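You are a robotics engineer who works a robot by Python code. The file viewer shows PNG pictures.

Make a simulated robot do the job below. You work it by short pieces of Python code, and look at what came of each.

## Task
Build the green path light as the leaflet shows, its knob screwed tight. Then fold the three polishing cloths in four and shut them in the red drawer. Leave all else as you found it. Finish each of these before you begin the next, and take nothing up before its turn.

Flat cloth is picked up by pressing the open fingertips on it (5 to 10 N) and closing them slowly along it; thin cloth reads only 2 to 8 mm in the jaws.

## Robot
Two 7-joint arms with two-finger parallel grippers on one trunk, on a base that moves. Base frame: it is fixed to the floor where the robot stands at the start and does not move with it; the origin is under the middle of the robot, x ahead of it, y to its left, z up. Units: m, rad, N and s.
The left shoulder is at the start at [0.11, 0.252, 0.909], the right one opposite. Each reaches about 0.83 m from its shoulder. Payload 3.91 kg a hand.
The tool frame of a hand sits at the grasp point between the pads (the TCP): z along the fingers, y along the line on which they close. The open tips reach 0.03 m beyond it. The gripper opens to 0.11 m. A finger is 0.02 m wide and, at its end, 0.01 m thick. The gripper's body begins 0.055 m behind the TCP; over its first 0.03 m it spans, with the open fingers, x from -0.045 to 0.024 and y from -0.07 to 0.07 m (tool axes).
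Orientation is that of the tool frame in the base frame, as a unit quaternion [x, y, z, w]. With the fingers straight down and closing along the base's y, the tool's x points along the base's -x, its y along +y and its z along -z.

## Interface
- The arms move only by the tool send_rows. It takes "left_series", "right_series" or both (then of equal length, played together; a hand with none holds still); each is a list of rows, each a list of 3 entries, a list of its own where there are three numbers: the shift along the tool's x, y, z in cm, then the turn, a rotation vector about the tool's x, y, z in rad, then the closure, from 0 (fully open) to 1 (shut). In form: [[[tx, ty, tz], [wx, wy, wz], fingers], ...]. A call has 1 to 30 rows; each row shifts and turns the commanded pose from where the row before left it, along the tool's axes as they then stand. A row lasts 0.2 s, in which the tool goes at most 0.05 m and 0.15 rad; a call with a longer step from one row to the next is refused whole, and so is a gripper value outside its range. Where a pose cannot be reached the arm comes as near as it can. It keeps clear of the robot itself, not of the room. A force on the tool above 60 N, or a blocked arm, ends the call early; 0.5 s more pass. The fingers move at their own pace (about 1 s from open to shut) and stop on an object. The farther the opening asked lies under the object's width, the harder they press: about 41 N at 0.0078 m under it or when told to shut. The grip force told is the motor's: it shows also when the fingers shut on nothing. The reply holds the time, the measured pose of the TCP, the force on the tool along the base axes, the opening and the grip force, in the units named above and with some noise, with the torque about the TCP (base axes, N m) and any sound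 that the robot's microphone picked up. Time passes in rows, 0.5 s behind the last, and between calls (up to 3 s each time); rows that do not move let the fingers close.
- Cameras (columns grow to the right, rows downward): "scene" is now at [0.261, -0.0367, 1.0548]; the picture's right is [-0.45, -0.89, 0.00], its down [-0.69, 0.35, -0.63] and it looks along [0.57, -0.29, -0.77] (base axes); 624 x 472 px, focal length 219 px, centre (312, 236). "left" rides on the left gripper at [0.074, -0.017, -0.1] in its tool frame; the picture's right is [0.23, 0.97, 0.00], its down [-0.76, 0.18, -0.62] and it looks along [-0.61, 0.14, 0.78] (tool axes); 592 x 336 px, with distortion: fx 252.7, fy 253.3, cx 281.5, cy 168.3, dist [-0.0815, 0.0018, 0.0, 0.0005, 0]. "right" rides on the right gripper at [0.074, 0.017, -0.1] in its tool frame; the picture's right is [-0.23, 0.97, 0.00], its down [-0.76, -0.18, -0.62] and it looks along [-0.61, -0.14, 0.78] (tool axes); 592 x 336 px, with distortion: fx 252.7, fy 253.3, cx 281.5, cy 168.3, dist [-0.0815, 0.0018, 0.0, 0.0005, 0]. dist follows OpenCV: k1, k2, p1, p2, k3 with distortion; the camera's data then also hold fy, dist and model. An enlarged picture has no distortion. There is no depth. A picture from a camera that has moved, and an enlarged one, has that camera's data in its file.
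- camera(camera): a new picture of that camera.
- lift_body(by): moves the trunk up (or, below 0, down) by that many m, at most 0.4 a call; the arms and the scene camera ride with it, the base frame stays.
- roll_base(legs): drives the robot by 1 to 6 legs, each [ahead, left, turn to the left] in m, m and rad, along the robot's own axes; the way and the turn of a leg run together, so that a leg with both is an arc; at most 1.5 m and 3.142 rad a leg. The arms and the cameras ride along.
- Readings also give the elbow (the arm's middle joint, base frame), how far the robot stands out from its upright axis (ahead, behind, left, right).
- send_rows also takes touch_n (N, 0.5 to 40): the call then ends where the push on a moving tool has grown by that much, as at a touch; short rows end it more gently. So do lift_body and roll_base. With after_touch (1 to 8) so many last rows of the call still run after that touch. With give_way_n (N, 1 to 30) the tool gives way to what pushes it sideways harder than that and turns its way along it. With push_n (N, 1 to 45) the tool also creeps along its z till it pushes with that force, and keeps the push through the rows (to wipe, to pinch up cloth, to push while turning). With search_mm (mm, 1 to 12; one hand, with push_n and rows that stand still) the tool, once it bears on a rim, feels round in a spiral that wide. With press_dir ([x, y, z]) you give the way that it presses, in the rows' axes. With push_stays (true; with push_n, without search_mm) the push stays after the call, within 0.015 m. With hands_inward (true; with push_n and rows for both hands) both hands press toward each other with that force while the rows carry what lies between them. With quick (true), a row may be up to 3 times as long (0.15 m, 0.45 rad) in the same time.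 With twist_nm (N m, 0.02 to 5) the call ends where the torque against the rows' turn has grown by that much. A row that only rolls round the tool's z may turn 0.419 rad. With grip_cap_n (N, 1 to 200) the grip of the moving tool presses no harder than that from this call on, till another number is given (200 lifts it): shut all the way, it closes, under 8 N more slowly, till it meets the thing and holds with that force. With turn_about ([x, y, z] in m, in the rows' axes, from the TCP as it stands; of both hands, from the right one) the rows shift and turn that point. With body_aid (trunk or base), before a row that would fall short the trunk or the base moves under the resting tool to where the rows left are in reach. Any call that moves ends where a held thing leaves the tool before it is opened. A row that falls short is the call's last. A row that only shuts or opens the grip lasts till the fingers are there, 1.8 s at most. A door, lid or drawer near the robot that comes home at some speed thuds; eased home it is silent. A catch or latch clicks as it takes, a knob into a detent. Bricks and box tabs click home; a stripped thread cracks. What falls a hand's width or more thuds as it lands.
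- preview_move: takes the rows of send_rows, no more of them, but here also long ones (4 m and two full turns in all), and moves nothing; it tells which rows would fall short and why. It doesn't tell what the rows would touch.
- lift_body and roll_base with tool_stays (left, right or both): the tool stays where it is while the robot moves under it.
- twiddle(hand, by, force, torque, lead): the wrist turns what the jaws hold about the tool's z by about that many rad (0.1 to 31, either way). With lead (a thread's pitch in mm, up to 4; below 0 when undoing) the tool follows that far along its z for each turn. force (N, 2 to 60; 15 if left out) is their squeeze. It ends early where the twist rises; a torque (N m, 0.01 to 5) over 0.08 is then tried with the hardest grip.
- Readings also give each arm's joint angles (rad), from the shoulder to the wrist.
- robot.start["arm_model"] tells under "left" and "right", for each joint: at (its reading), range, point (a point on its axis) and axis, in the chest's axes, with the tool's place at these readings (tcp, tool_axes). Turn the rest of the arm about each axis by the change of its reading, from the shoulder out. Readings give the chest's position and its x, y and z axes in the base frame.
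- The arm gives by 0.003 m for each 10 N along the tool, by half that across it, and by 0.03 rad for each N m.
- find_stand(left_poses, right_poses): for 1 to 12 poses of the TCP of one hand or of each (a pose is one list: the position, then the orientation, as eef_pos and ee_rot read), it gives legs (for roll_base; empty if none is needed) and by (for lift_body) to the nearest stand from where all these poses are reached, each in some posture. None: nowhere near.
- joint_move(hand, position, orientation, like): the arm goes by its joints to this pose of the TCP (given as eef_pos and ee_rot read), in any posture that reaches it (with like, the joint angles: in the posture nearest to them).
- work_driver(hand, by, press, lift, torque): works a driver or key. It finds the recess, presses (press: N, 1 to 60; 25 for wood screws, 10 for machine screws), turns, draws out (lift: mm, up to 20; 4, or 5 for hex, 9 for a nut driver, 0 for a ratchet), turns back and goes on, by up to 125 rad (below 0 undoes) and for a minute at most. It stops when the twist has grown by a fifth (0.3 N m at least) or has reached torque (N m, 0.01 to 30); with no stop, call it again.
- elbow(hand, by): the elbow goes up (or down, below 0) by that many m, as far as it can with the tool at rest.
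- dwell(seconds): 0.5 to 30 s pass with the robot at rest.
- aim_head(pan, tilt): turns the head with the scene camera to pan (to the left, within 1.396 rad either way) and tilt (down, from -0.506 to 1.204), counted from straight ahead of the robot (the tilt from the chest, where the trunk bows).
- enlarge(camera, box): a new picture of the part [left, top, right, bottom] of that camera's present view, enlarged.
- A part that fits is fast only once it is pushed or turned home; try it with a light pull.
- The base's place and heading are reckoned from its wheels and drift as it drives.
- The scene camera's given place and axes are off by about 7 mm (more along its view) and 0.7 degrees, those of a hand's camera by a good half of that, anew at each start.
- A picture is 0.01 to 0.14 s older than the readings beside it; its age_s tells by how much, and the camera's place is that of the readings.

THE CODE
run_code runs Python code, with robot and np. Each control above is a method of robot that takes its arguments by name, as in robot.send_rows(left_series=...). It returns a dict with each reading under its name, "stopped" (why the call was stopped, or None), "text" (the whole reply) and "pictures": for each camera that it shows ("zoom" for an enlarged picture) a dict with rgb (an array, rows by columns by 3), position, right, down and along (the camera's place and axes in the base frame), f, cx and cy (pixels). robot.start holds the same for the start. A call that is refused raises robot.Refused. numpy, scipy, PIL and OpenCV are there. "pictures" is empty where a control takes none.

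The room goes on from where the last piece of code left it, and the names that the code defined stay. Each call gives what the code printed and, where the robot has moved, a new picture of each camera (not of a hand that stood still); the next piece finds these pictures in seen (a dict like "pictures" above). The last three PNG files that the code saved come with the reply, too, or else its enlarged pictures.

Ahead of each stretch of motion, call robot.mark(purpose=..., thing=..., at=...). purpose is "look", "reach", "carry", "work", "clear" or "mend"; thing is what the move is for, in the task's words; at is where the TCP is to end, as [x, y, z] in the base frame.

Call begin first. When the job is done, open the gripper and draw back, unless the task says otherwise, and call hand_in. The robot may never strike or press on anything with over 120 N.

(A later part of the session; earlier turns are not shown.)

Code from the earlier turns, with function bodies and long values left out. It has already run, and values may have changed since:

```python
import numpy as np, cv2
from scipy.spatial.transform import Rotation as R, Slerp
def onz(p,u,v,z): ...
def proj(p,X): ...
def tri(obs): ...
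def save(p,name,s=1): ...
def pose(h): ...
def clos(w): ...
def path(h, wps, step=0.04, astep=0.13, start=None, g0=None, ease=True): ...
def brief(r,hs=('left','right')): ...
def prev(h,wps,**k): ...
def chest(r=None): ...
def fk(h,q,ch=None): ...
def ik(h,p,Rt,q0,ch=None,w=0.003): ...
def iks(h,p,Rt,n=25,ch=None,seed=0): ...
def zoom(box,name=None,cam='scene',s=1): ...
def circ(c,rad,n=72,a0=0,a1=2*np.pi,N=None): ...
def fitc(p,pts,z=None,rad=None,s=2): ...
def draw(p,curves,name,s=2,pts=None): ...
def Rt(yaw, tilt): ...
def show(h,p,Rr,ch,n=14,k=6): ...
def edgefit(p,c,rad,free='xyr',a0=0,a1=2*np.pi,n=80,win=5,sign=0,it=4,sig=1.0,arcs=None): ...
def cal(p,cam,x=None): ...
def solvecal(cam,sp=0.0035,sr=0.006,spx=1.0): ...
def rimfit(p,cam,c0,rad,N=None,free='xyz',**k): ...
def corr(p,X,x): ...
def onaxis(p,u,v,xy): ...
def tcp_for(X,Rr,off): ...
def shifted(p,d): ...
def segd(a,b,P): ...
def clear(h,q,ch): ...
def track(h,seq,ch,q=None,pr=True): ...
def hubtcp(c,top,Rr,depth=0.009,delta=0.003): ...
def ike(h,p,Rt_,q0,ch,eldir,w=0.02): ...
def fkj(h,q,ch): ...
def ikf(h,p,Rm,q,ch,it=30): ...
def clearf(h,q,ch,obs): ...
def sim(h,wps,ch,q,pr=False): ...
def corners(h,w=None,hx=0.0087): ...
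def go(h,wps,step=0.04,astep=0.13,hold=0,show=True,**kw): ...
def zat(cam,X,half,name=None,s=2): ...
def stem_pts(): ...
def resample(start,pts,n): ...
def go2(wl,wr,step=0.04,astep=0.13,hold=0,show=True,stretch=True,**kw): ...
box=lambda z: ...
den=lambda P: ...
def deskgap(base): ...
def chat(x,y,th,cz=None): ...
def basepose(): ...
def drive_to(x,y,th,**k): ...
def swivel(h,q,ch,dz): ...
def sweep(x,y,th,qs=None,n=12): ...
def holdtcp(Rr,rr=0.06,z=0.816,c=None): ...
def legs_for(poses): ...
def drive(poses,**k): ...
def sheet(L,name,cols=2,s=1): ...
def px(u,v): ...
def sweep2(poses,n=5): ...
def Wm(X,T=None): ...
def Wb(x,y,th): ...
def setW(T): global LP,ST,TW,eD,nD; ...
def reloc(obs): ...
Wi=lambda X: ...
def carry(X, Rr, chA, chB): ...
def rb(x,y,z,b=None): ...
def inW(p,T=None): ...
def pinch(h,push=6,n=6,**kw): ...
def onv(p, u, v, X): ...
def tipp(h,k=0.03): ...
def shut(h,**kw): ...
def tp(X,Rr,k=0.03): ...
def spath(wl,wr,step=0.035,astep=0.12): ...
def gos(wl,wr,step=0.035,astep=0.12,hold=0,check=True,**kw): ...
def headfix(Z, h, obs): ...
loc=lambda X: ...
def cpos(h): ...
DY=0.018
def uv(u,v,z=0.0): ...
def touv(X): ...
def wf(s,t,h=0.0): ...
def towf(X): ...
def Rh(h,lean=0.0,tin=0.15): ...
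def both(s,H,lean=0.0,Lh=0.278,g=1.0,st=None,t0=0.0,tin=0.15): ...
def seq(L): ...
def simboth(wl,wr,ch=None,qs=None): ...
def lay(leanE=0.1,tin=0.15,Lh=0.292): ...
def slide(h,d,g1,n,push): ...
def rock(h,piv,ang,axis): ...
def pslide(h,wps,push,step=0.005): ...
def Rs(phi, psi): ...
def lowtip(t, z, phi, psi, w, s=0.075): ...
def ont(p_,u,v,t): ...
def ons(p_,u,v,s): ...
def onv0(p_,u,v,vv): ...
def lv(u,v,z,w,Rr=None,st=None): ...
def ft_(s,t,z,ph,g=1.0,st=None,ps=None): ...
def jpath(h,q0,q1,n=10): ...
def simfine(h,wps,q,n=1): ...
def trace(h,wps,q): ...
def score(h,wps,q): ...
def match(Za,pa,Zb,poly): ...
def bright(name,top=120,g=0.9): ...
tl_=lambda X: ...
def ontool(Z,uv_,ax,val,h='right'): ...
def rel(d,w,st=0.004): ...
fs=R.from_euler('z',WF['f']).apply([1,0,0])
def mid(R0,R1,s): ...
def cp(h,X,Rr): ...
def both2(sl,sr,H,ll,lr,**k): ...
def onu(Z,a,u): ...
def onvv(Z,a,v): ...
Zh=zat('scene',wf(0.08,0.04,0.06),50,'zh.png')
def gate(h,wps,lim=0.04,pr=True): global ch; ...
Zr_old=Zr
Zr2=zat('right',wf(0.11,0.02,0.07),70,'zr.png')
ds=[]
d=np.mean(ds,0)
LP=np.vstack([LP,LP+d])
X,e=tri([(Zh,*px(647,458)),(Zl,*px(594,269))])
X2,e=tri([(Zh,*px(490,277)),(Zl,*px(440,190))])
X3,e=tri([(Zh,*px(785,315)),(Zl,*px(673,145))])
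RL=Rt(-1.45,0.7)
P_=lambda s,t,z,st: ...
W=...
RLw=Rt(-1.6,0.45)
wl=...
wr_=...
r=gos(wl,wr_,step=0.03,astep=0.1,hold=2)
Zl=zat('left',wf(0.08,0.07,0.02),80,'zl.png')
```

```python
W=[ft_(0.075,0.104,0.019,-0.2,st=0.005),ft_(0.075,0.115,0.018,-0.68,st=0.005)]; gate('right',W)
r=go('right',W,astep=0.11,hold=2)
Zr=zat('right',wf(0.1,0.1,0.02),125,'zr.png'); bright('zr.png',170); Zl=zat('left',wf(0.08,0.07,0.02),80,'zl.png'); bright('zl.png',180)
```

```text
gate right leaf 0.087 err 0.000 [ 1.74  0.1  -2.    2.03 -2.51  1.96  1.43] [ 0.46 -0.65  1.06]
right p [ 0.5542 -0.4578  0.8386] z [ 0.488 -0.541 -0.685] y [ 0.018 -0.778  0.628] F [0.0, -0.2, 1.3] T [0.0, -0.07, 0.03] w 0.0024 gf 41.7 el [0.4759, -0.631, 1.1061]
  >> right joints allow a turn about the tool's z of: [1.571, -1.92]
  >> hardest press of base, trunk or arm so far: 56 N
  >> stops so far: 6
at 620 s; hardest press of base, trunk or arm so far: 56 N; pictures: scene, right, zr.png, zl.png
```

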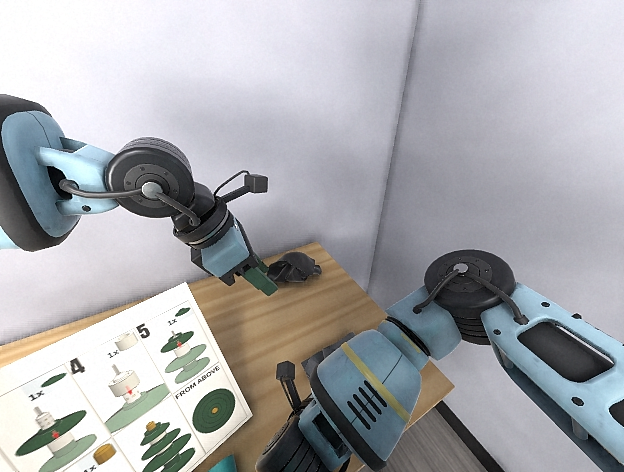

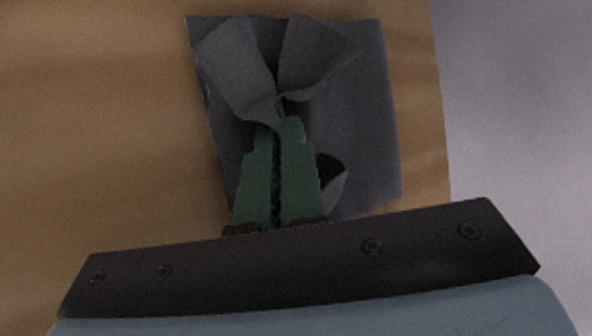

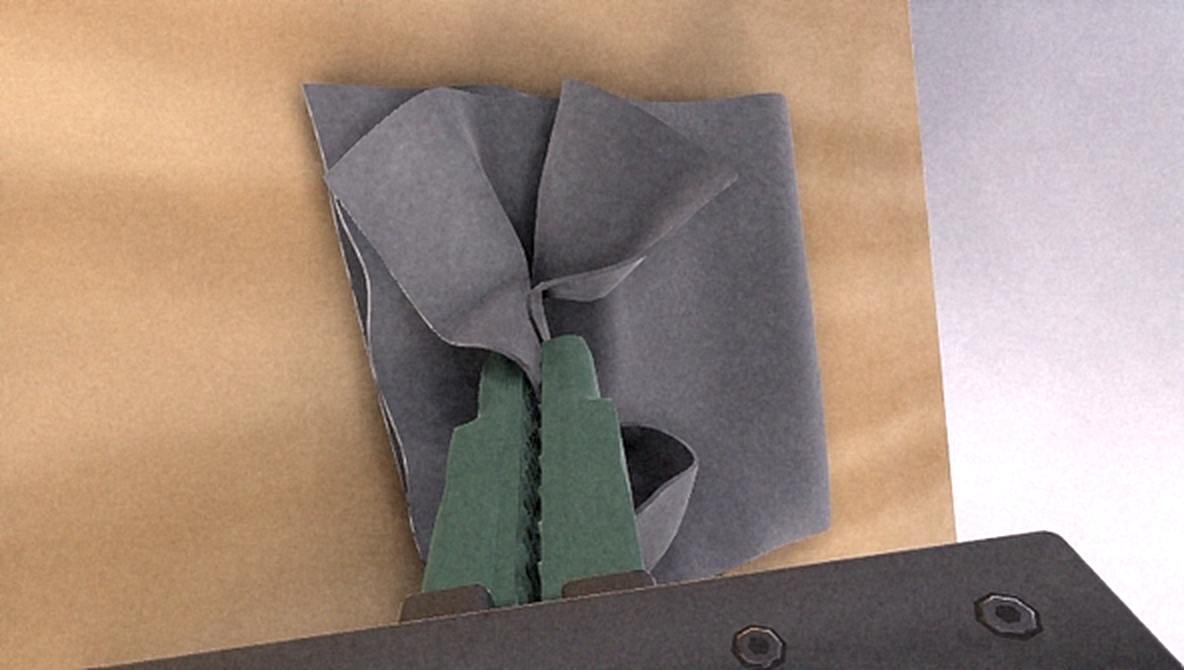

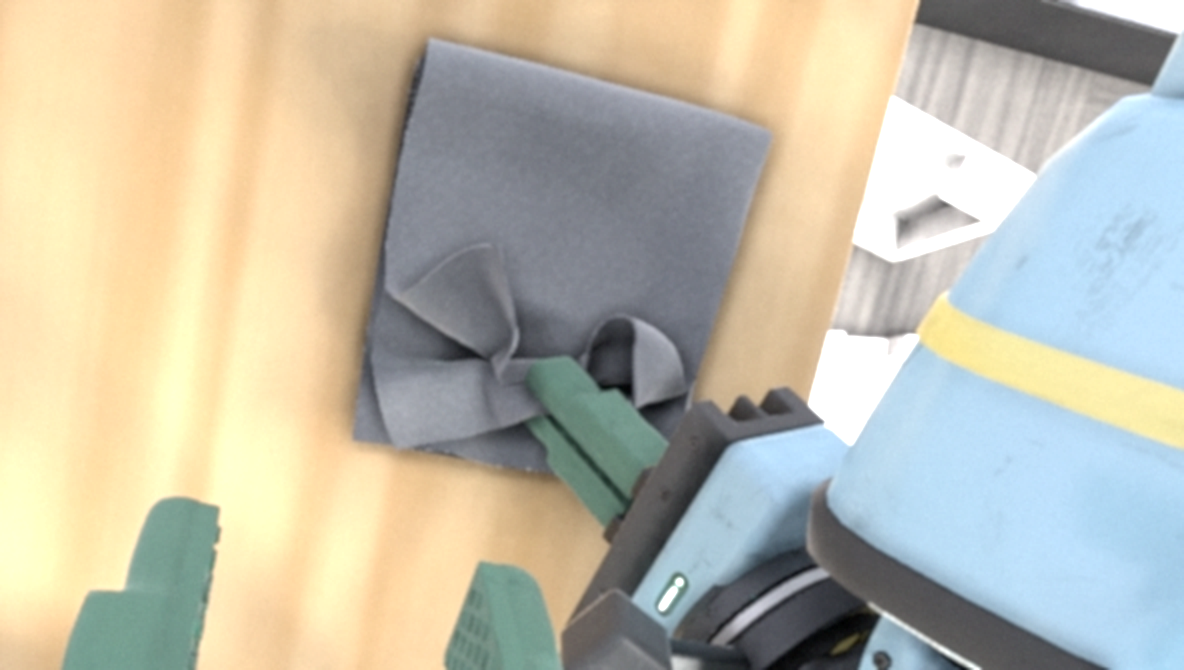

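```python
p,Rr=pose('right'); z_=Rr.apply([0,0,1]); dd=wf(0,1,0)-wf(0,0,0)
P1=p+np.array([0,0,0.004]); P2=P1+0.03*dd+[0,0,0.008]-0.008*fs; R3=Rs(-0.3,0.35); P3=tp(wf(0.07,0.15,0.09),R3)
W=[(P1,Rr,clos(0.014),0.002),(P2,Rr,clos(0.014),0.008),(P3,R3,clos(0.014),0.025)]; gate('right',W)
robot.mark(purpose='clear',thing='grey polishing cloth',at=P3.tolist())
r=go('right',W,hold=3)
Zr=zat('right',wf(0.08,0.07,0.0),110,'zr.png'); bright('zr.png',170); Zl=zat('left',wf(0.08,0.07,0.02),80,'zl.png'); bright('zl.png',180)
```

```text
gate right leaf 0.088 err 0.000 [ 1.93  0.21 -1.76  2.15 -2.1   1.72  1.49] [ 0.46 -0.68  1.13]
right p [ 0.5526 -0.43    0.9165] z [ 0.353 -0.272 -0.895] y [ 0.017 -0.955  0.296] F [-0.5, -0.1, -0.1] T [-0.01, -0.08, 0.04] w 0.0144 gf 0.0 el [0.4621, -0.6731, 1.177]
  >> right joints allow a turn about the tool's z of: [1.745, -4.712]
  >> hardest press of base, trunk or arm so far: 56 N
  >> stops so far: 6
at 623 s; hardest press of base, trunk or arm so far: 56 N; pictures: scene, right, zr.png, zl.png
```

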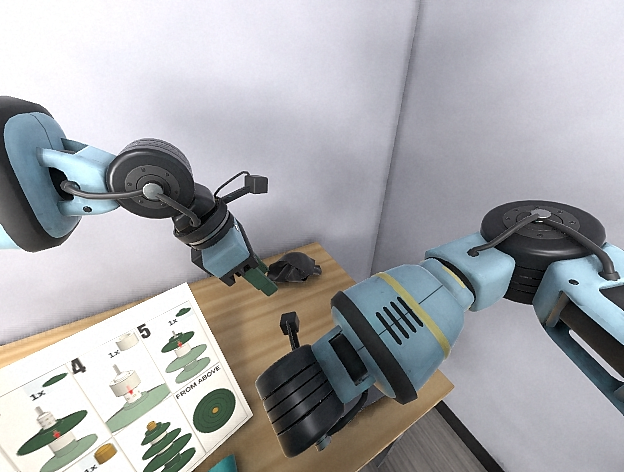

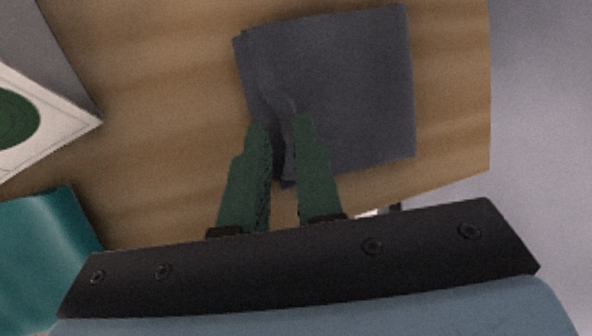

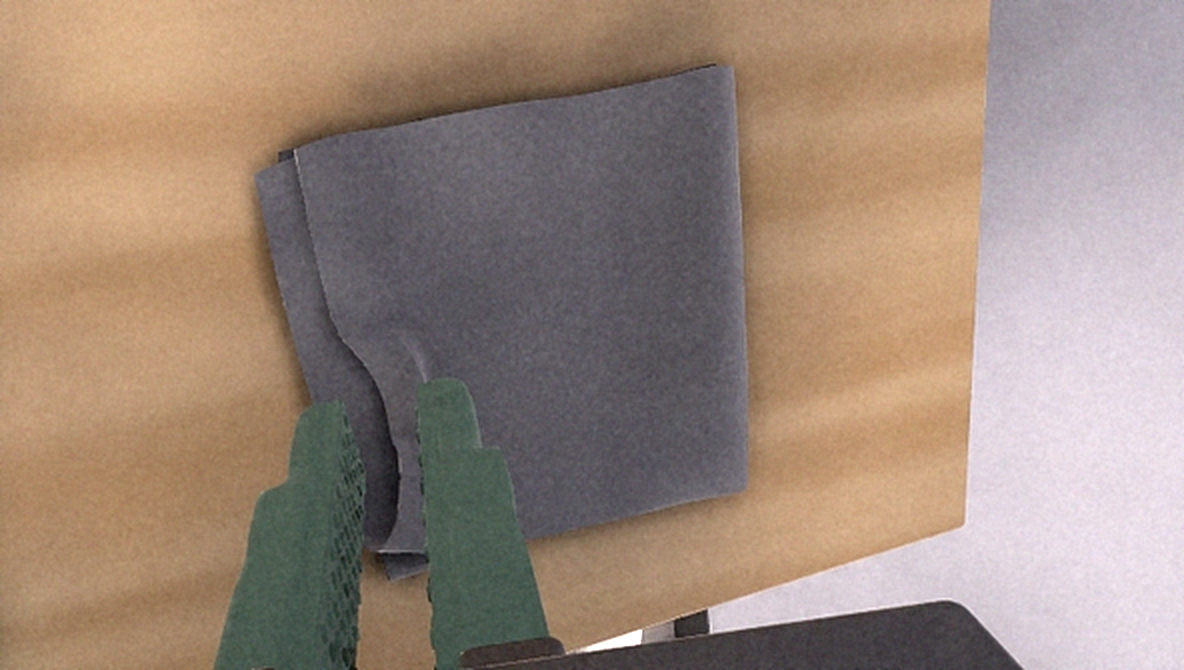

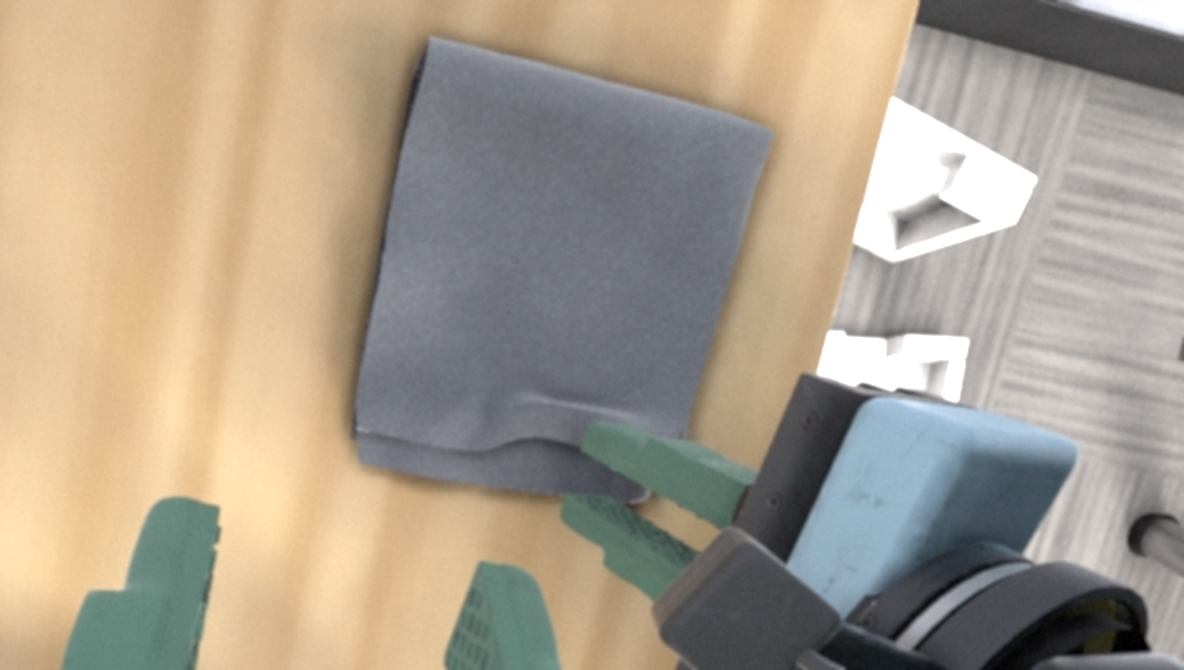

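```python
PK=np.array([touv(onz(Zr,*px(*a),0.806))[:2] for a in ((257,175),(280,152),(732,67),(746,488),(390,580))]); print(PK.round(3))
print([np.round(touv(onz(Zr,*px(*a),0.8))[:2],3).tolist() for a in ((965,525),(990,5),(570,650))])
dUV=np.array([-0.028-(PK[3,0]+PK[4,0])/2,0.443-PK[0,1]]); ang=np.arctan2(-dUV[0],dUV[1]); dr=dUV/np.linalg.norm(dUV); cen=PK[[0,2,3,4]].mean(0); c0=cen+0.028*dr; print(dUV,cen,ang)
RP=Rt(np.pi/2+DY+ang*0.7,0.0)
W=[(tp(uv(*c0,0.05),RP),RP,clos(0.06)),(tp(uv(*c0,0.022),RP),RP,clos(0.06),0.015)]; END=(tp(uv(*(c0+dUV),0.006),RP),RP,clos(0.06))
gate('right',W+[END],0.03); x=prev('right',W+[END])
```

```text
[[0.196 0.28 ]
 [0.201 0.272]
 [0.201 0.116]
 [0.053 0.119]
 [0.057 0.268]]
[[0.002, 0.002], [0.207, 0.004], [0.002, 0.201]]
[-0.0828  0.163 ] [0.1267 0.196 ] 0.4699340796628653
gate right leaf 0.080 err 0.000 [ 2.01 -0.04 -2.02  2.05 -1.78  1.17 -0.17] [ 0.49 -0.61  1.15]
every row is in reach
at 623 s; hardest press of base, trunk or arm so far: 56 N; pictures: scene
```

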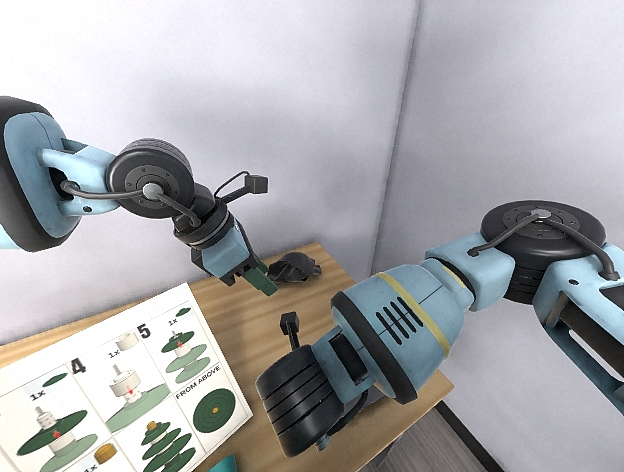

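```python
Zr0=cal(robot.camera(camera='right')['pictures']['right'],'right'); tv=[touv(onz(Zr0,*a,0.806))[:2] for a in ((68,185),(103,250))]; print(np.round(tv,3))
dUV[1]=min(0.165,min(t[1] for t in tv)-0.006-PK[0,1]); c0=np.array([0.137,0.215]); print(dUV)
W=[(tp(uv(*c0,0.05),RP),RP,clos(0.052)),(tp(uv(*c0,0.022),RP),RP,clos(0.052),0.015)]; gate('right',W)
robot.mark(purpose='carry',thing='folded grey cloth',at=tp(uv(*(c0+dUV),0.006),RP).tolist())
r=go('right',W,show=False)
r=go('right',[(tp(uv(*c0,-0.002),RP),RP,clos(0.052),0.002)],touch_n=2); print('tip',np.round(touv(tipp('right')),4))
p,Rr=pose('right'); d3=uv(*dUV,0)-uv(0,0,0)
if r['stopped'] and touv(tipp('right'))[2]<0.014:
    r=pslide('right',[(p+d3,RP,clos(0.052))],2.5,step=0.0065); print('tip',np.round(touv(tipp('right')),4))
    Zr=cal(robot.camera(camera='right')['pictures']['right'],'right'); save(Zr,'zr.png',2); bright('zr.png',180)
```

```text
[[0.116 0.446]
 [0.05  0.443]]
[-0.0828  0.1572]
gate right leaf 0.127 err 0.000 [ 2.09  0.36 -2.06  1.87 -1.62  1.11 -0.81] [ 0.43 -0.73  1.18]
STOPPED: stopped in row 12 (right hand): the force on the tool changed by as much as was asked; the commanded pose now lies on the row's line, as far along as the tool got
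right p [ 0.5751 -0.4937  0.8332] z [-0.005 -0.004 -1.   ] y [ 0.942  0.336 -0.006] F [-0.4, -0.4, 1.5] T [0.02, -0.1, 0.01] w 0.0525 gf 0.1 el [0.4299, -0.724, 1.1668]
  >> right joints allow a turn about the tool's z of: [3.84, -2.094]
  >> hardest press of base, trunk or arm so far: 56 N
  >> stops so far: 6
  >> stopped in row 12 (right hand): the force on the tool changed by as much as was asked; the commanded pose now lies on the row's line, as far along as the tool got
tip [0.1359 0.2158 0.0032]
right p [ 0.4887 -0.339   0.8335] z [ 0.004 -0.001 -1.   ] y [0.939 0.344 0.004] F [0.5, -1.3, 2.9] T [0.02, -0.06, 0.02] w 0.0525 gf 0.1 el [0.4829, -0.6231, 1.144]
  >> right joints allow a turn about the tool's z of: [3.665, -2.793]
  >> hardest press of base, trunk or arm so far: 56 N
  >> stops so far: 6
tip [0.0525 0.3721 0.0035]
at 635 s; hardest press of base, trunk or arm so far: 56 N; pictures: scene, right, zr.png
```

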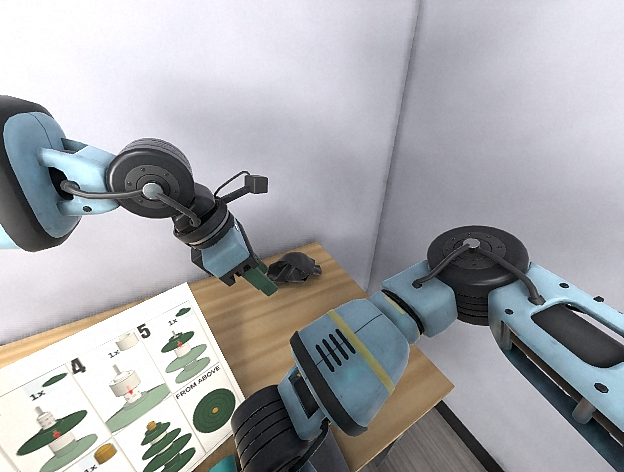

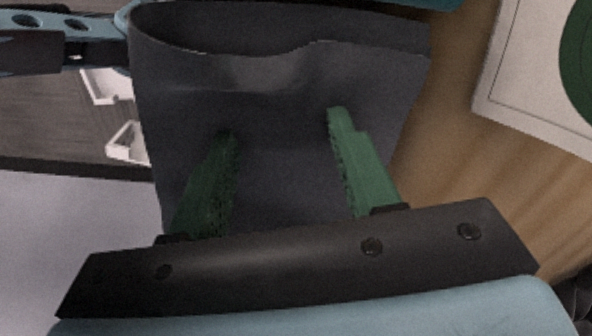

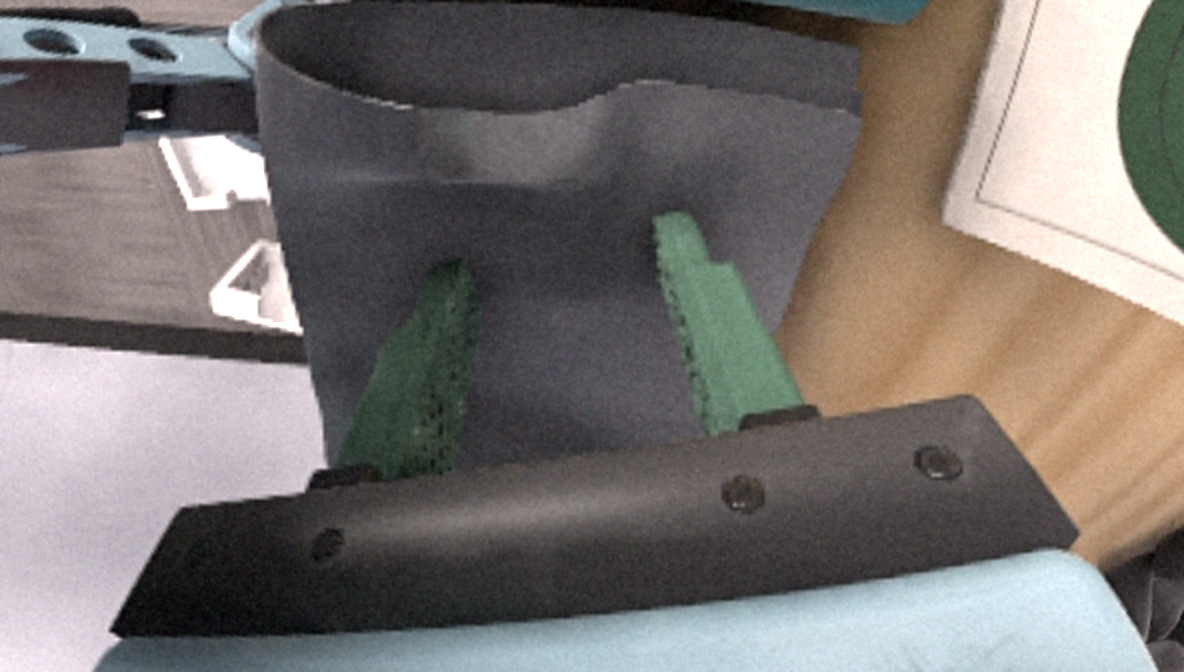

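```python
DC=uv(0.49,0.16,0.02)
Zh=zat('scene',DC,28,'zh.png'); bright('zh.png',130,0.7)
Zl=zat('left',DC,45,'zl.png'); bright('zl.png',130,0.7)
```

```text
at 635 s; hardest press of base, trunk or arm so far: 56 N; pictures: zh.png, zl.png
```

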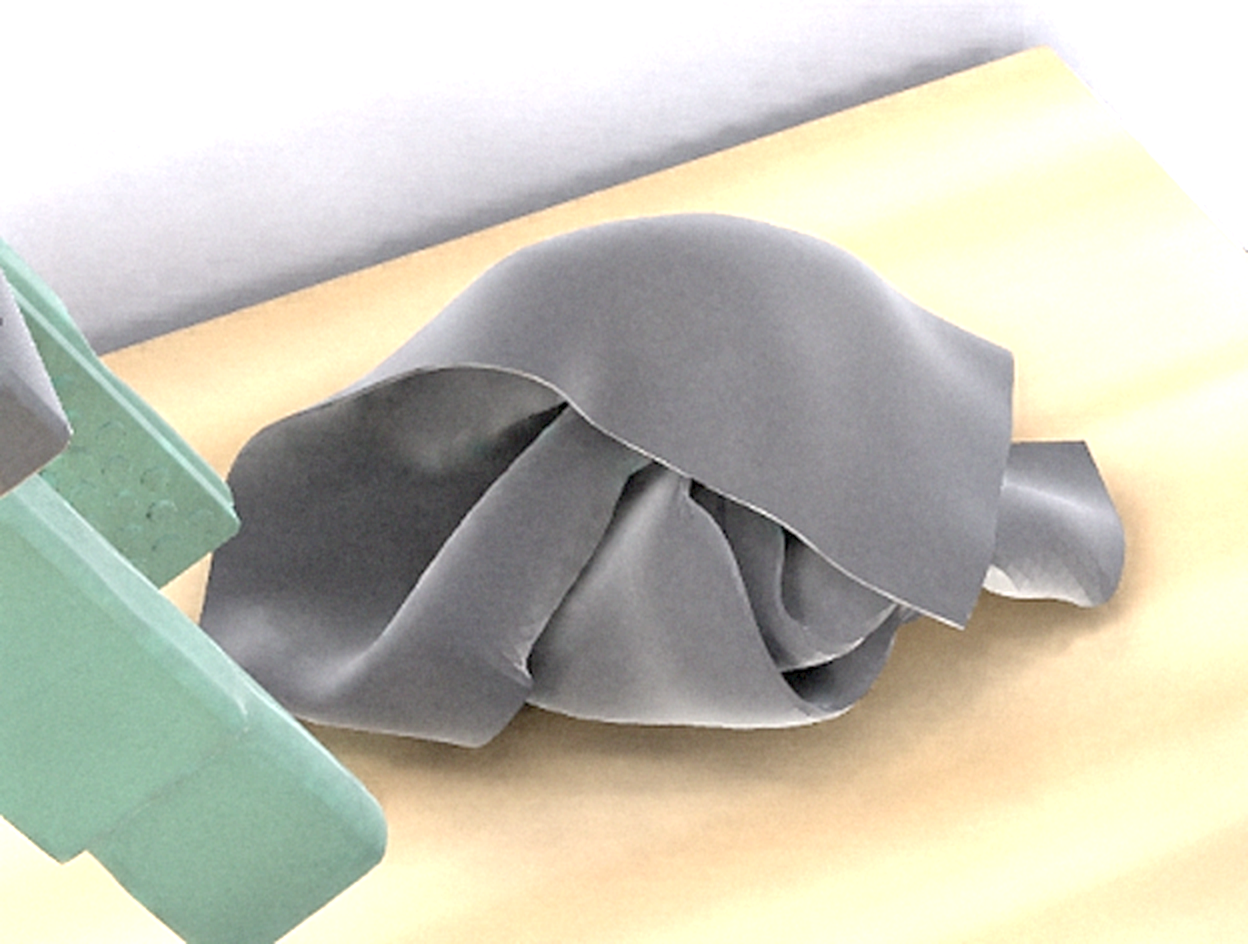

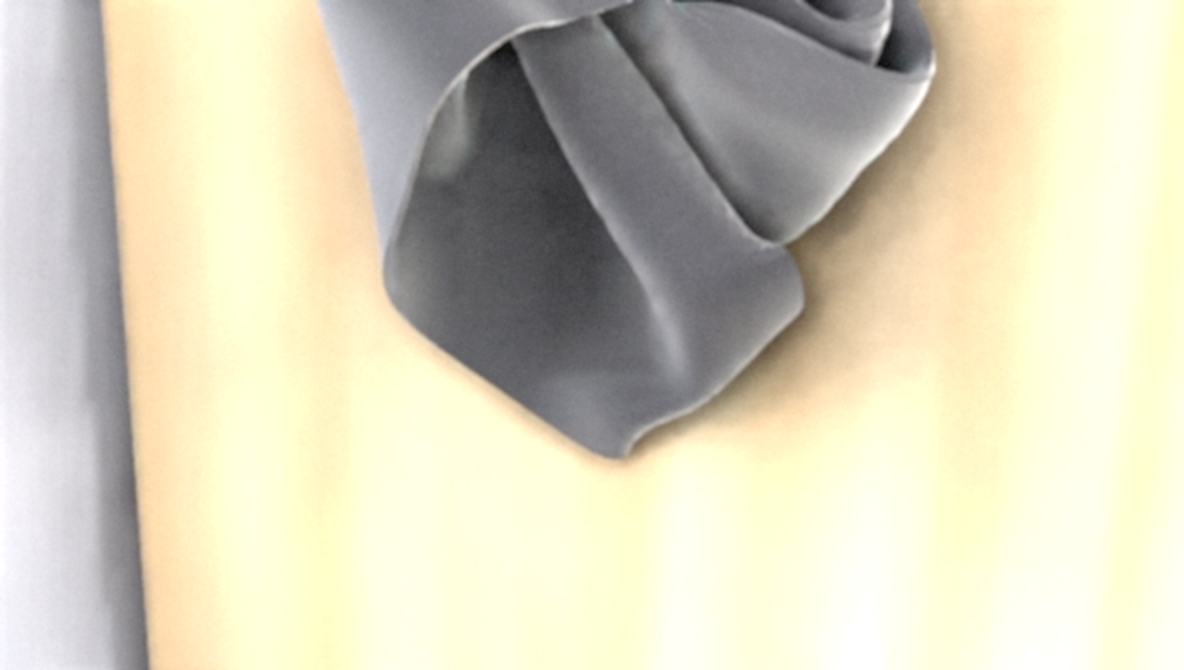

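```python
def Rv(yaw,tilt): return Rt(yaw,tilt)*R.from_euler('z',-np.pi/2)   # jaws upright, camera on the left
print(Rv(0,np.pi/2).as_matrix().round(2))
for nm,a,zs in (('corner',(963,629),(0.023,)),('E1',(1012,352),(0.01,0.03)),('E2',(575,405),(0.04,0.06)),('E2b',(785,527),(0.03,0.045))):
    print(nm,[np.round(touv(onz(Zh,*px(*a),0.8+z)),3).tolist() for z in zs])
X,e=tri([(Zh,*px(568,402)),(Zl,*px(513,37))]); print('E2 pt',np.round(touv(X),3),e)
X,e=tri([(Zh,*px(655,460)),(Zl,*px(600,14))]); print('E2 pt',np.round(touv(X),3),e)
def low(X,Rr,w): return (np.array(X)-Rr.apply([0,-w/2,0.03]),Rr,clos(w))
for yw in (-0.55,-0.4,-0.25):
    Rr=Rv(yw,1.25); d=np.array([np.cos(yw),np.sin(yw),0]); X=uv(0.42,0.13,0.012)
    try: gate('right',[(pose('right')[0]+[0,0,0.06],RP,.5),low(X-0.1*d+[0,0,0.04],Rr,0.1),low(X+0.025*d,Rr,0.1)])
    except AssertionError as ex: print(ex)
```

```text
[[ 0.  0.  1.]
 [ 1. -0.  0.]
 [ 0.  1. -0.]]
corner [[0.419, 0.123, 0.023]]
E1 [[0.499, 0.068, 0.01], [0.479, 0.079, 0.03]]
E2 [[0.497, 0.169, 0.04], [0.475, 0.177, 0.06]]
E2b [[0.454, 0.143, 0.03], [0.44, 0.15, 0.045]]
E2 pt [0.513 0.163 0.026] [0.0021, 0.0021]
E2 pt [0.504 0.149 0.011] [0.0016, 0.0016]
gate right leaf 0.076 err 0.000 [ 1.84 -0.06 -2.21  0.92 -2.83  1.02  0.5 ] [ 0.48 -0.6   1.09]
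gate right leaf 0.076 err 0.000 [ 1.94 -0.06 -2.4   1.02 -2.85  0.89  0.67] [ 0.48 -0.61  1.12]
gate right leaf 0.076 err 0.104 [ 2.04 -0.09 -2.57  1.09 -2.86  0.76  0.84] [ 0.49 -0.6   1.15]
path not clear
at 635 s; hardest press of base, trunk or arm so far: 56 N; pictures: none, as the robot has not moved
```

```python
yw=-0.55; RD=Rv(yw,1.25); d=np.array([np.cos(yw),np.sin(yw),0]); X0=uv(0.42,0.13,0.012); p,Rr=pose('right')
Rm_=mid(RP,RD,0.5); RLw=Rt(-1.0,1.0)
wr_=[(p+[0,0,0.04],RP,clos(.052),0.02),(uv(0.19,0.25,0.12),Rm_,clos(.08)),low(X0-0.085*d+[0,0,0.025],RD,0.10)]
wl=[None,(tp(uv(0.25,0.38,0.34),Rt(-1.3,0.75)),Rt(-1.3,0.75),clos(.04)),(tp(uv(0.27,0.40,0.39),RLw),RLw,clos(.04))]
gate('left',wl); gate('right',wr_+[low(X0+0.025*d,RD,0.1)])
robot.mark(purpose='reach',thing='corner of the dark polishing cloth',at=low(X0+0.025*d,RD,0.1)[0].tolist())
r=gos(wl,wr_,step=0.035,astep=0.13,hold=2); print(r.get('left_joint angles'),r.get('right_joint angles'))
Zh=zat('scene',uv(0.43,0.14,0.03),32,'zh.png'); bright('zh.png',150,0.7)
Zl=zat('left',uv(0.43,0.14,0.03),40,'zl.png'); bright('zl.png',150,0.7)
Zr=zat('right',uv(0.44,0.13,0.03),80,'zr.png'); bright('zr.png',130,0.7)
```

```text
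gate left leaf 0.087 err 0.000 [ 2.94  1.05 -2.07  2.34 -1.73  0.74  0.88] [0.57 0.16 1.31]
gate right leaf 0.076 err 0.000 [ 1.83 -0.05 -2.18  0.92 -2.85  1.02  0.49] [ 0.48 -0.6   1.09]
left p [ 0.6919 -0.2856  1.2063] z [ 0.456 -0.711 -0.536] y [-0.842 -0.539 -0.001] F [0.2, 0.2, -0.4] T [-0.06, -0.01, -0.05] w 0.0399 gf 0.1 el [0.596, 0.155, 1.2629]
right p [ 0.7767 -0.5231  0.8934] z [ 0.808 -0.498 -0.315] y [ 0.27  -0.161  0.949] F [-0.4, 0.3, -0.2] T [-0.05, -0.06, 0.01] w 0.0999 gf 0.2 el [0.4762, -0.638, 1.1249]
  >> left joints allow a turn about the tool's z of: [3.84, -2.094]
  >> right joints allow a turn about the tool's z of: [2.443, -3.84]
  >> hardest press of base, trunk or arm so far: 56 N
  >> stops so far: 6
[2.63, 1.105, -1.724, 2.34, -1.763, 0.892, 0.843] [1.934, 0.051, -2.155, 1.487, -2.861, 1.442, 0.574]
at 639 s; hardest press of base, trunk or arm so far: 56 N; pictures: scene, right, left, zh.png, zl.png, zr.png
```

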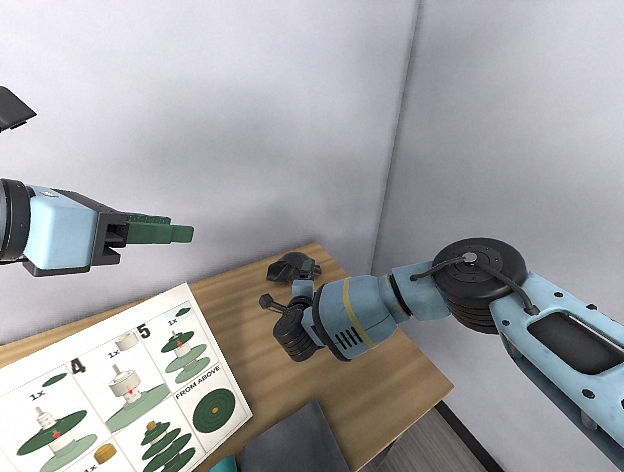

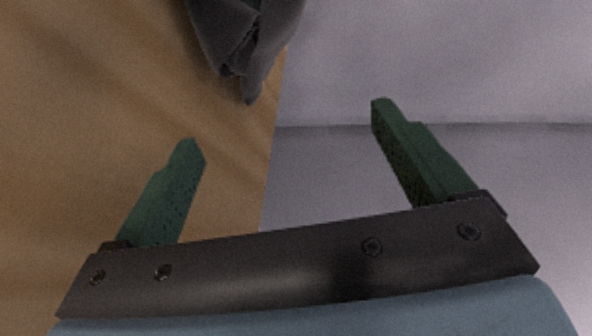

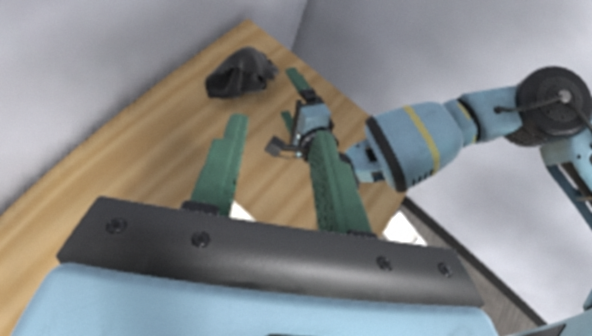

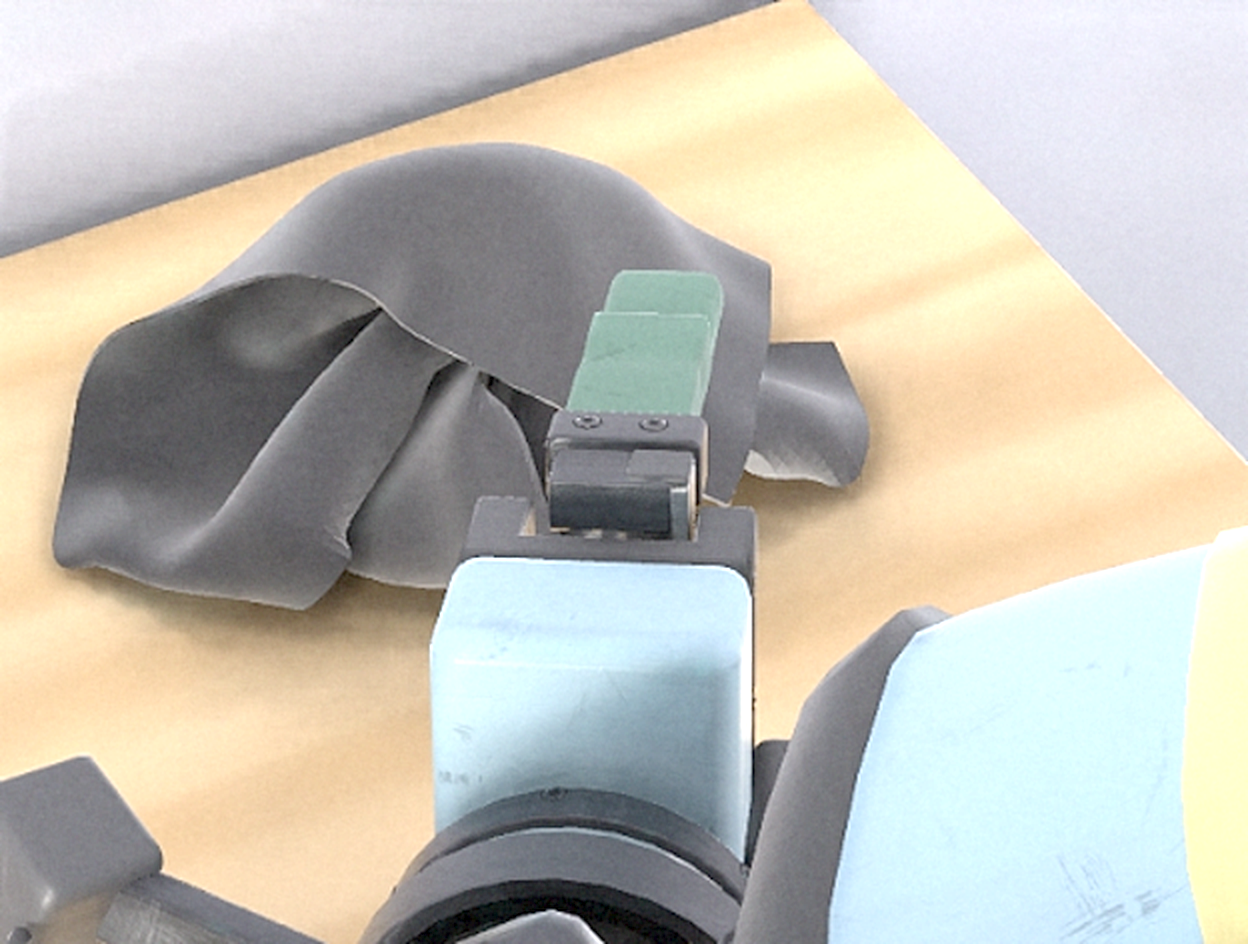

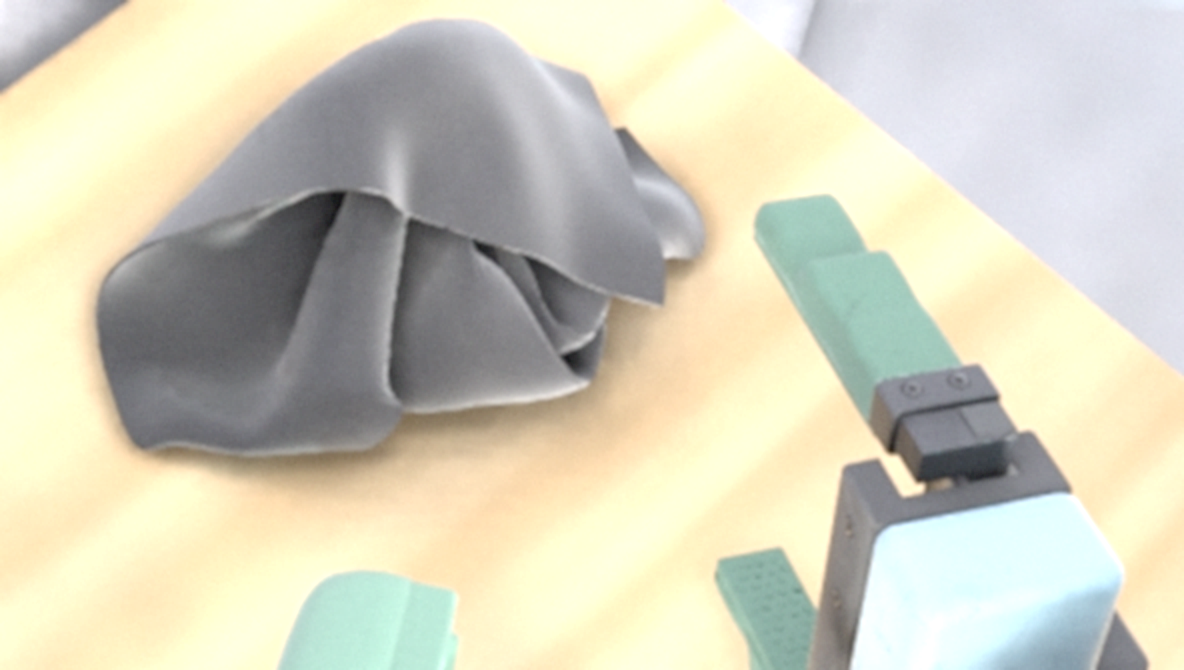

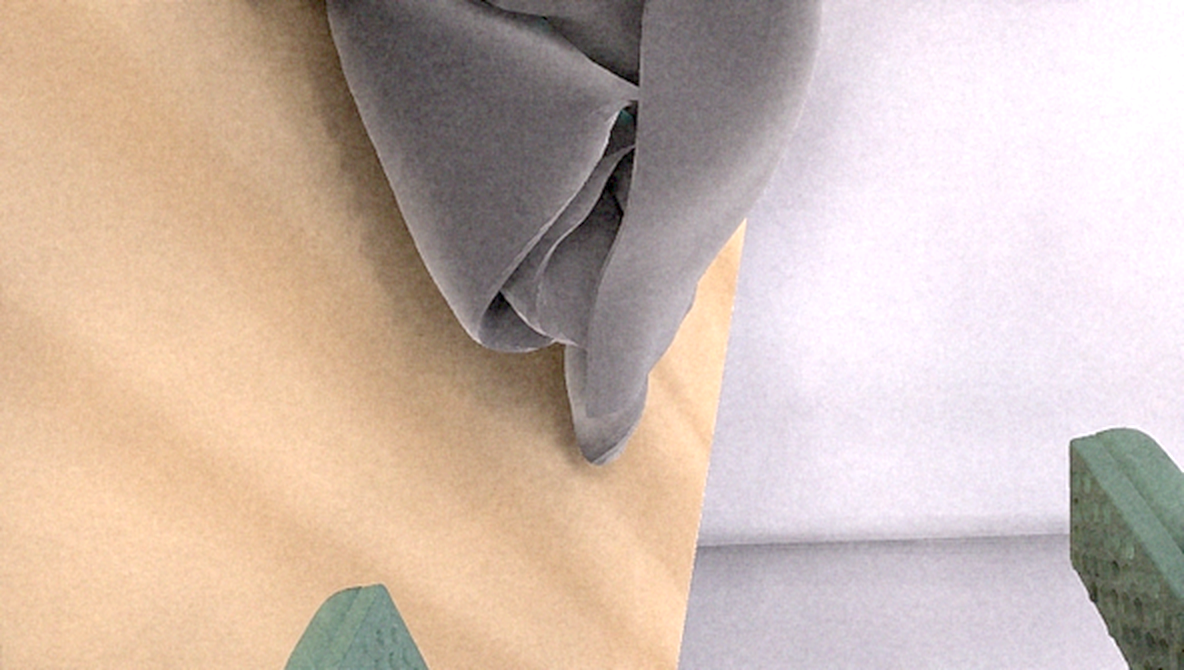

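```python
print(proj(Zh,corners('right'))*2, proj(Zl,corners('right'))*2)
U_=lambda X:np.round(touv(X),4)
K,e=tri([(Zh,*px(731,503)),(Zl,*px(662,305)),(Zr,*px(589,417))]); print('corner',U_(K),e)
for o in ([(Zh,*px(731,503)),(Zr,*px(589,417))],[(Zl,*px(662,305)),(Zr,*px(589,417))]): X,e=tri(o); print('  ',U_(X),e)
E2l=[(662,305),(610,295),(570,275),(530,256),(470,237),(410,215),(380,195)]
for a in ((586,370),(595,300),(620,230),(633,160),(638,90)): b=match(Zr,a,Zl,E2l); print('E2',U_(b[1]),round(b[0],4))
E1l=[(662,305),(664,265),(645,210),(620,145),(598,100),(585,75)]
for a in ((625,400),(648,370),(675,330),(695,290)): b=match(Zr,a,Zl,E1l); print('E1',U_(b[1]),round(b[0],4))
X,e=tri([(Zl,*px(588,382)),(Zr,*px(480,338))]); print('lobe',U_(X),e)
X,e=tri([(Zl,*px(606,315)),(Zr,*px(560,343))]); print('lobe2',U_(X),e)
X,e=tri([(Zl,*px(692,258)),(Zr,*px(600,463)),(Zh,*px(845,486))]); print('side piece',U_(X),e)
X,e=tri([(Zl,*px(665,260)),(Zr,*px(568,380))]); print('side piece near',U_(X),e)
```

```text
[[614.1106 774.7964]
 [702.1228 779.2868]
 [613.1279 304.7025]
 [705.1639 308.3718]] [[719.8542 600.1623]
 [777.5713 588.2244]
 [754.0099 286.9439]
 [820.9576 276.0678]]
corner [0.428  0.1132 0.0183] [0.0059, 0.0062, 0.0015]
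   [0.42   0.1216 0.0235] [0.0007, 0.0007]
   [0.4354 0.0999 0.0092] [0.0, 0.0]
E2 [0.4442 0.1072 0.0105] 0.0
E2 [0.4572 0.1163 0.0155] 0.0001
E2 [0.466  0.1278 0.0265] 0.0
E2 [0.475  0.1378 0.0331] 0.0
E2 [0.4861 0.1452 0.0358] 0.0001
E1 [0.452  0.0822 0.0078] 0.0
E1 [0.4723 0.0672 0.0044] 0.0
E1 [0.499  0.0506 0.0016] 0.0
E1 [0.5093 0.0521 0.0086] 0.0022
lobe [ 0.4386  0.1297 -0.0045] [0.0005, 0.0005]
lobe2 [0.4461 0.1149 0.0074] [0.0007, 0.0007]
side piece [ 0.4379  0.0784 -0.    ] [0.0064, 0.0025, 0.0065]
side piece near [ 0.457   0.0766 -0.0115] [0.0065, 0.0065]
at 639 s; hardest press of base, trunk or arm so far: 56 N; pictures: none, as the robot has not moved
```

```python
Zlf=headfix(Zl,'right',{0:(719,562),1:(779,550)}); print(proj(Zr,corners('right'))*2)
K,e=tri([(Zh,*px(731,503)),(Zlf,*px(662,305)),(Zr,*px(589,417))]); print('corner',U_(K),e)
X,e=tri([(Zlf,*px(662,305)),(Zr,*px(589,417))]); print('  ',U_(X),e)
for a in ((586,370),(595,300),(620,230),(633,160),(638,90)): b=match(Zr,a,Zlf,E2l); print('E2',U_(b[1]),round(b[0],4))
for a in ((625,400),(648,370),(675,330),(695,290)): b=match(Zr,a,Zlf,E1l); print('E1',U_(b[1]),round(b[0],4))
for nm,a,b in (('lobe',(588,382),(480,338)),('lobe2',(606,315),(560,343)),('side',(692,258),(600,463))): X,e=tri([(Zlf,*px(*a)),(Zr,*px(*b))]); print(nm,U_(X),e)
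print('desk back edge by right cam',[U_(onz(Zr,*px(*a),0.8)).tolist() for a in ((745,220),(697,547),(680,665))])
```

```text
offset [ -0. -39.]
[[ 385.9858  586.5564]
 [ 433.6272  677.4293]
 [1077.7653  443.5518]
 [1077.5847  554.4997]]
corner [0.4213 0.1205 0.0226] [0.0012, 0.0007, 0.0006]
   [0.4217 0.1201 0.0229] [0.0001, 0.0001]
E2 [0.4294 0.1266 0.0241] 0.0001
E2 [0.4408 0.1351 0.0287] 0.0
E2 [0.4488 0.145  0.0383] 0.0
E2 [0.4577 0.1531 0.0437] 0.0001
E2 [0.4674 0.16   0.0464] 0.0
E1 [0.4373 0.1032 0.0209] 0.0
E1 [0.455  0.0903 0.0182] 0.0
E1 [0.479  0.0751 0.0156] 0.0
E1 [0.4944 0.0704 0.0181] 0.0014
lobe [0.4233 0.1497 0.0124] [0.0007, 0.0007]
lobe2 [0.4317 0.134  0.021 ] [0.0001, 0.0001]
side [0.4309 0.0876 0.0065] [0.0013, 0.0013]
desk back edge by right cam [[0.5784, 0.0096, 0.0], [0.4435, 0.0058, 0.0], [0.4003, 0.0043, 0.0]]
at 639 s; hardest press of base, trunk or arm so far: 56 N; pictures: none, as the robot has not moved
```

```python
yw=-0.68; RD=Rv(yw,1.25); d=np.array([np.cos(yw),np.sin(yw),0]); n_=np.array([-np.sin(yw),np.cos(yw),0]); K0=K.copy(); K0[2]=0.8
def at_(a,z): return K0+a*d+0.0095*n_+[0,0,z]
W=[low(at_(-0.03,0.02),RD,0.10)+(0.025,),low(at_(-0.012,0.0125),RD,0.10)+(0.008,),low(at_(0.021,0.012),RD,0.10)+(0.008,)]
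RC=Rv(yw,1.17); CL=(tp(at_(0.029,0.046),RC),RC,1.0)
gate('right',W+[CL]); x=prev('right',W+[CL])
if 'every row' in x['text']:
    r=go('right',W,hold=1,touch_n=5); p,Rr=pose('right'); print(U_(p+Rr.apply([0,-0.05,0.03])),U_(at_(0.021,0.012)))
    Zl=zat('left',K,30,'zl.png'); bright('zl.png',150,0.7)
    Zr=zat('right',K,80,'zr.png'); bright('zr.png',130,0.7)
```

```text
gate right leaf 0.074 err 0.000 [ 1.78 -0.12 -2.1   0.78 -2.72  1.07  0.38] [ 0.48 -0.58  1.08]
every row is in reach
right p [ 0.8746 -0.5815  0.8683] z [ 0.739 -0.596 -0.315] y [ 0.244 -0.199  0.949] F [-0.8, 0.5, -0.2] T [-0.05, -0.06, 0.02] w 0.0999 gf 0.0 el [0.4831, -0.574, 1.0742]
  >> right joints allow a turn about the tool's z of: [2.618, -3.491]
  >> hardest press of base, trunk or arm so far: 56 N
  >> stops so far: 6
[0.4437 0.1146 0.0114] [0.4434 0.1143 0.012 ]
at 644 s; hardest press of base, trunk or arm so far: 56 N; pictures: scene, right, zl.png, zr.png
```

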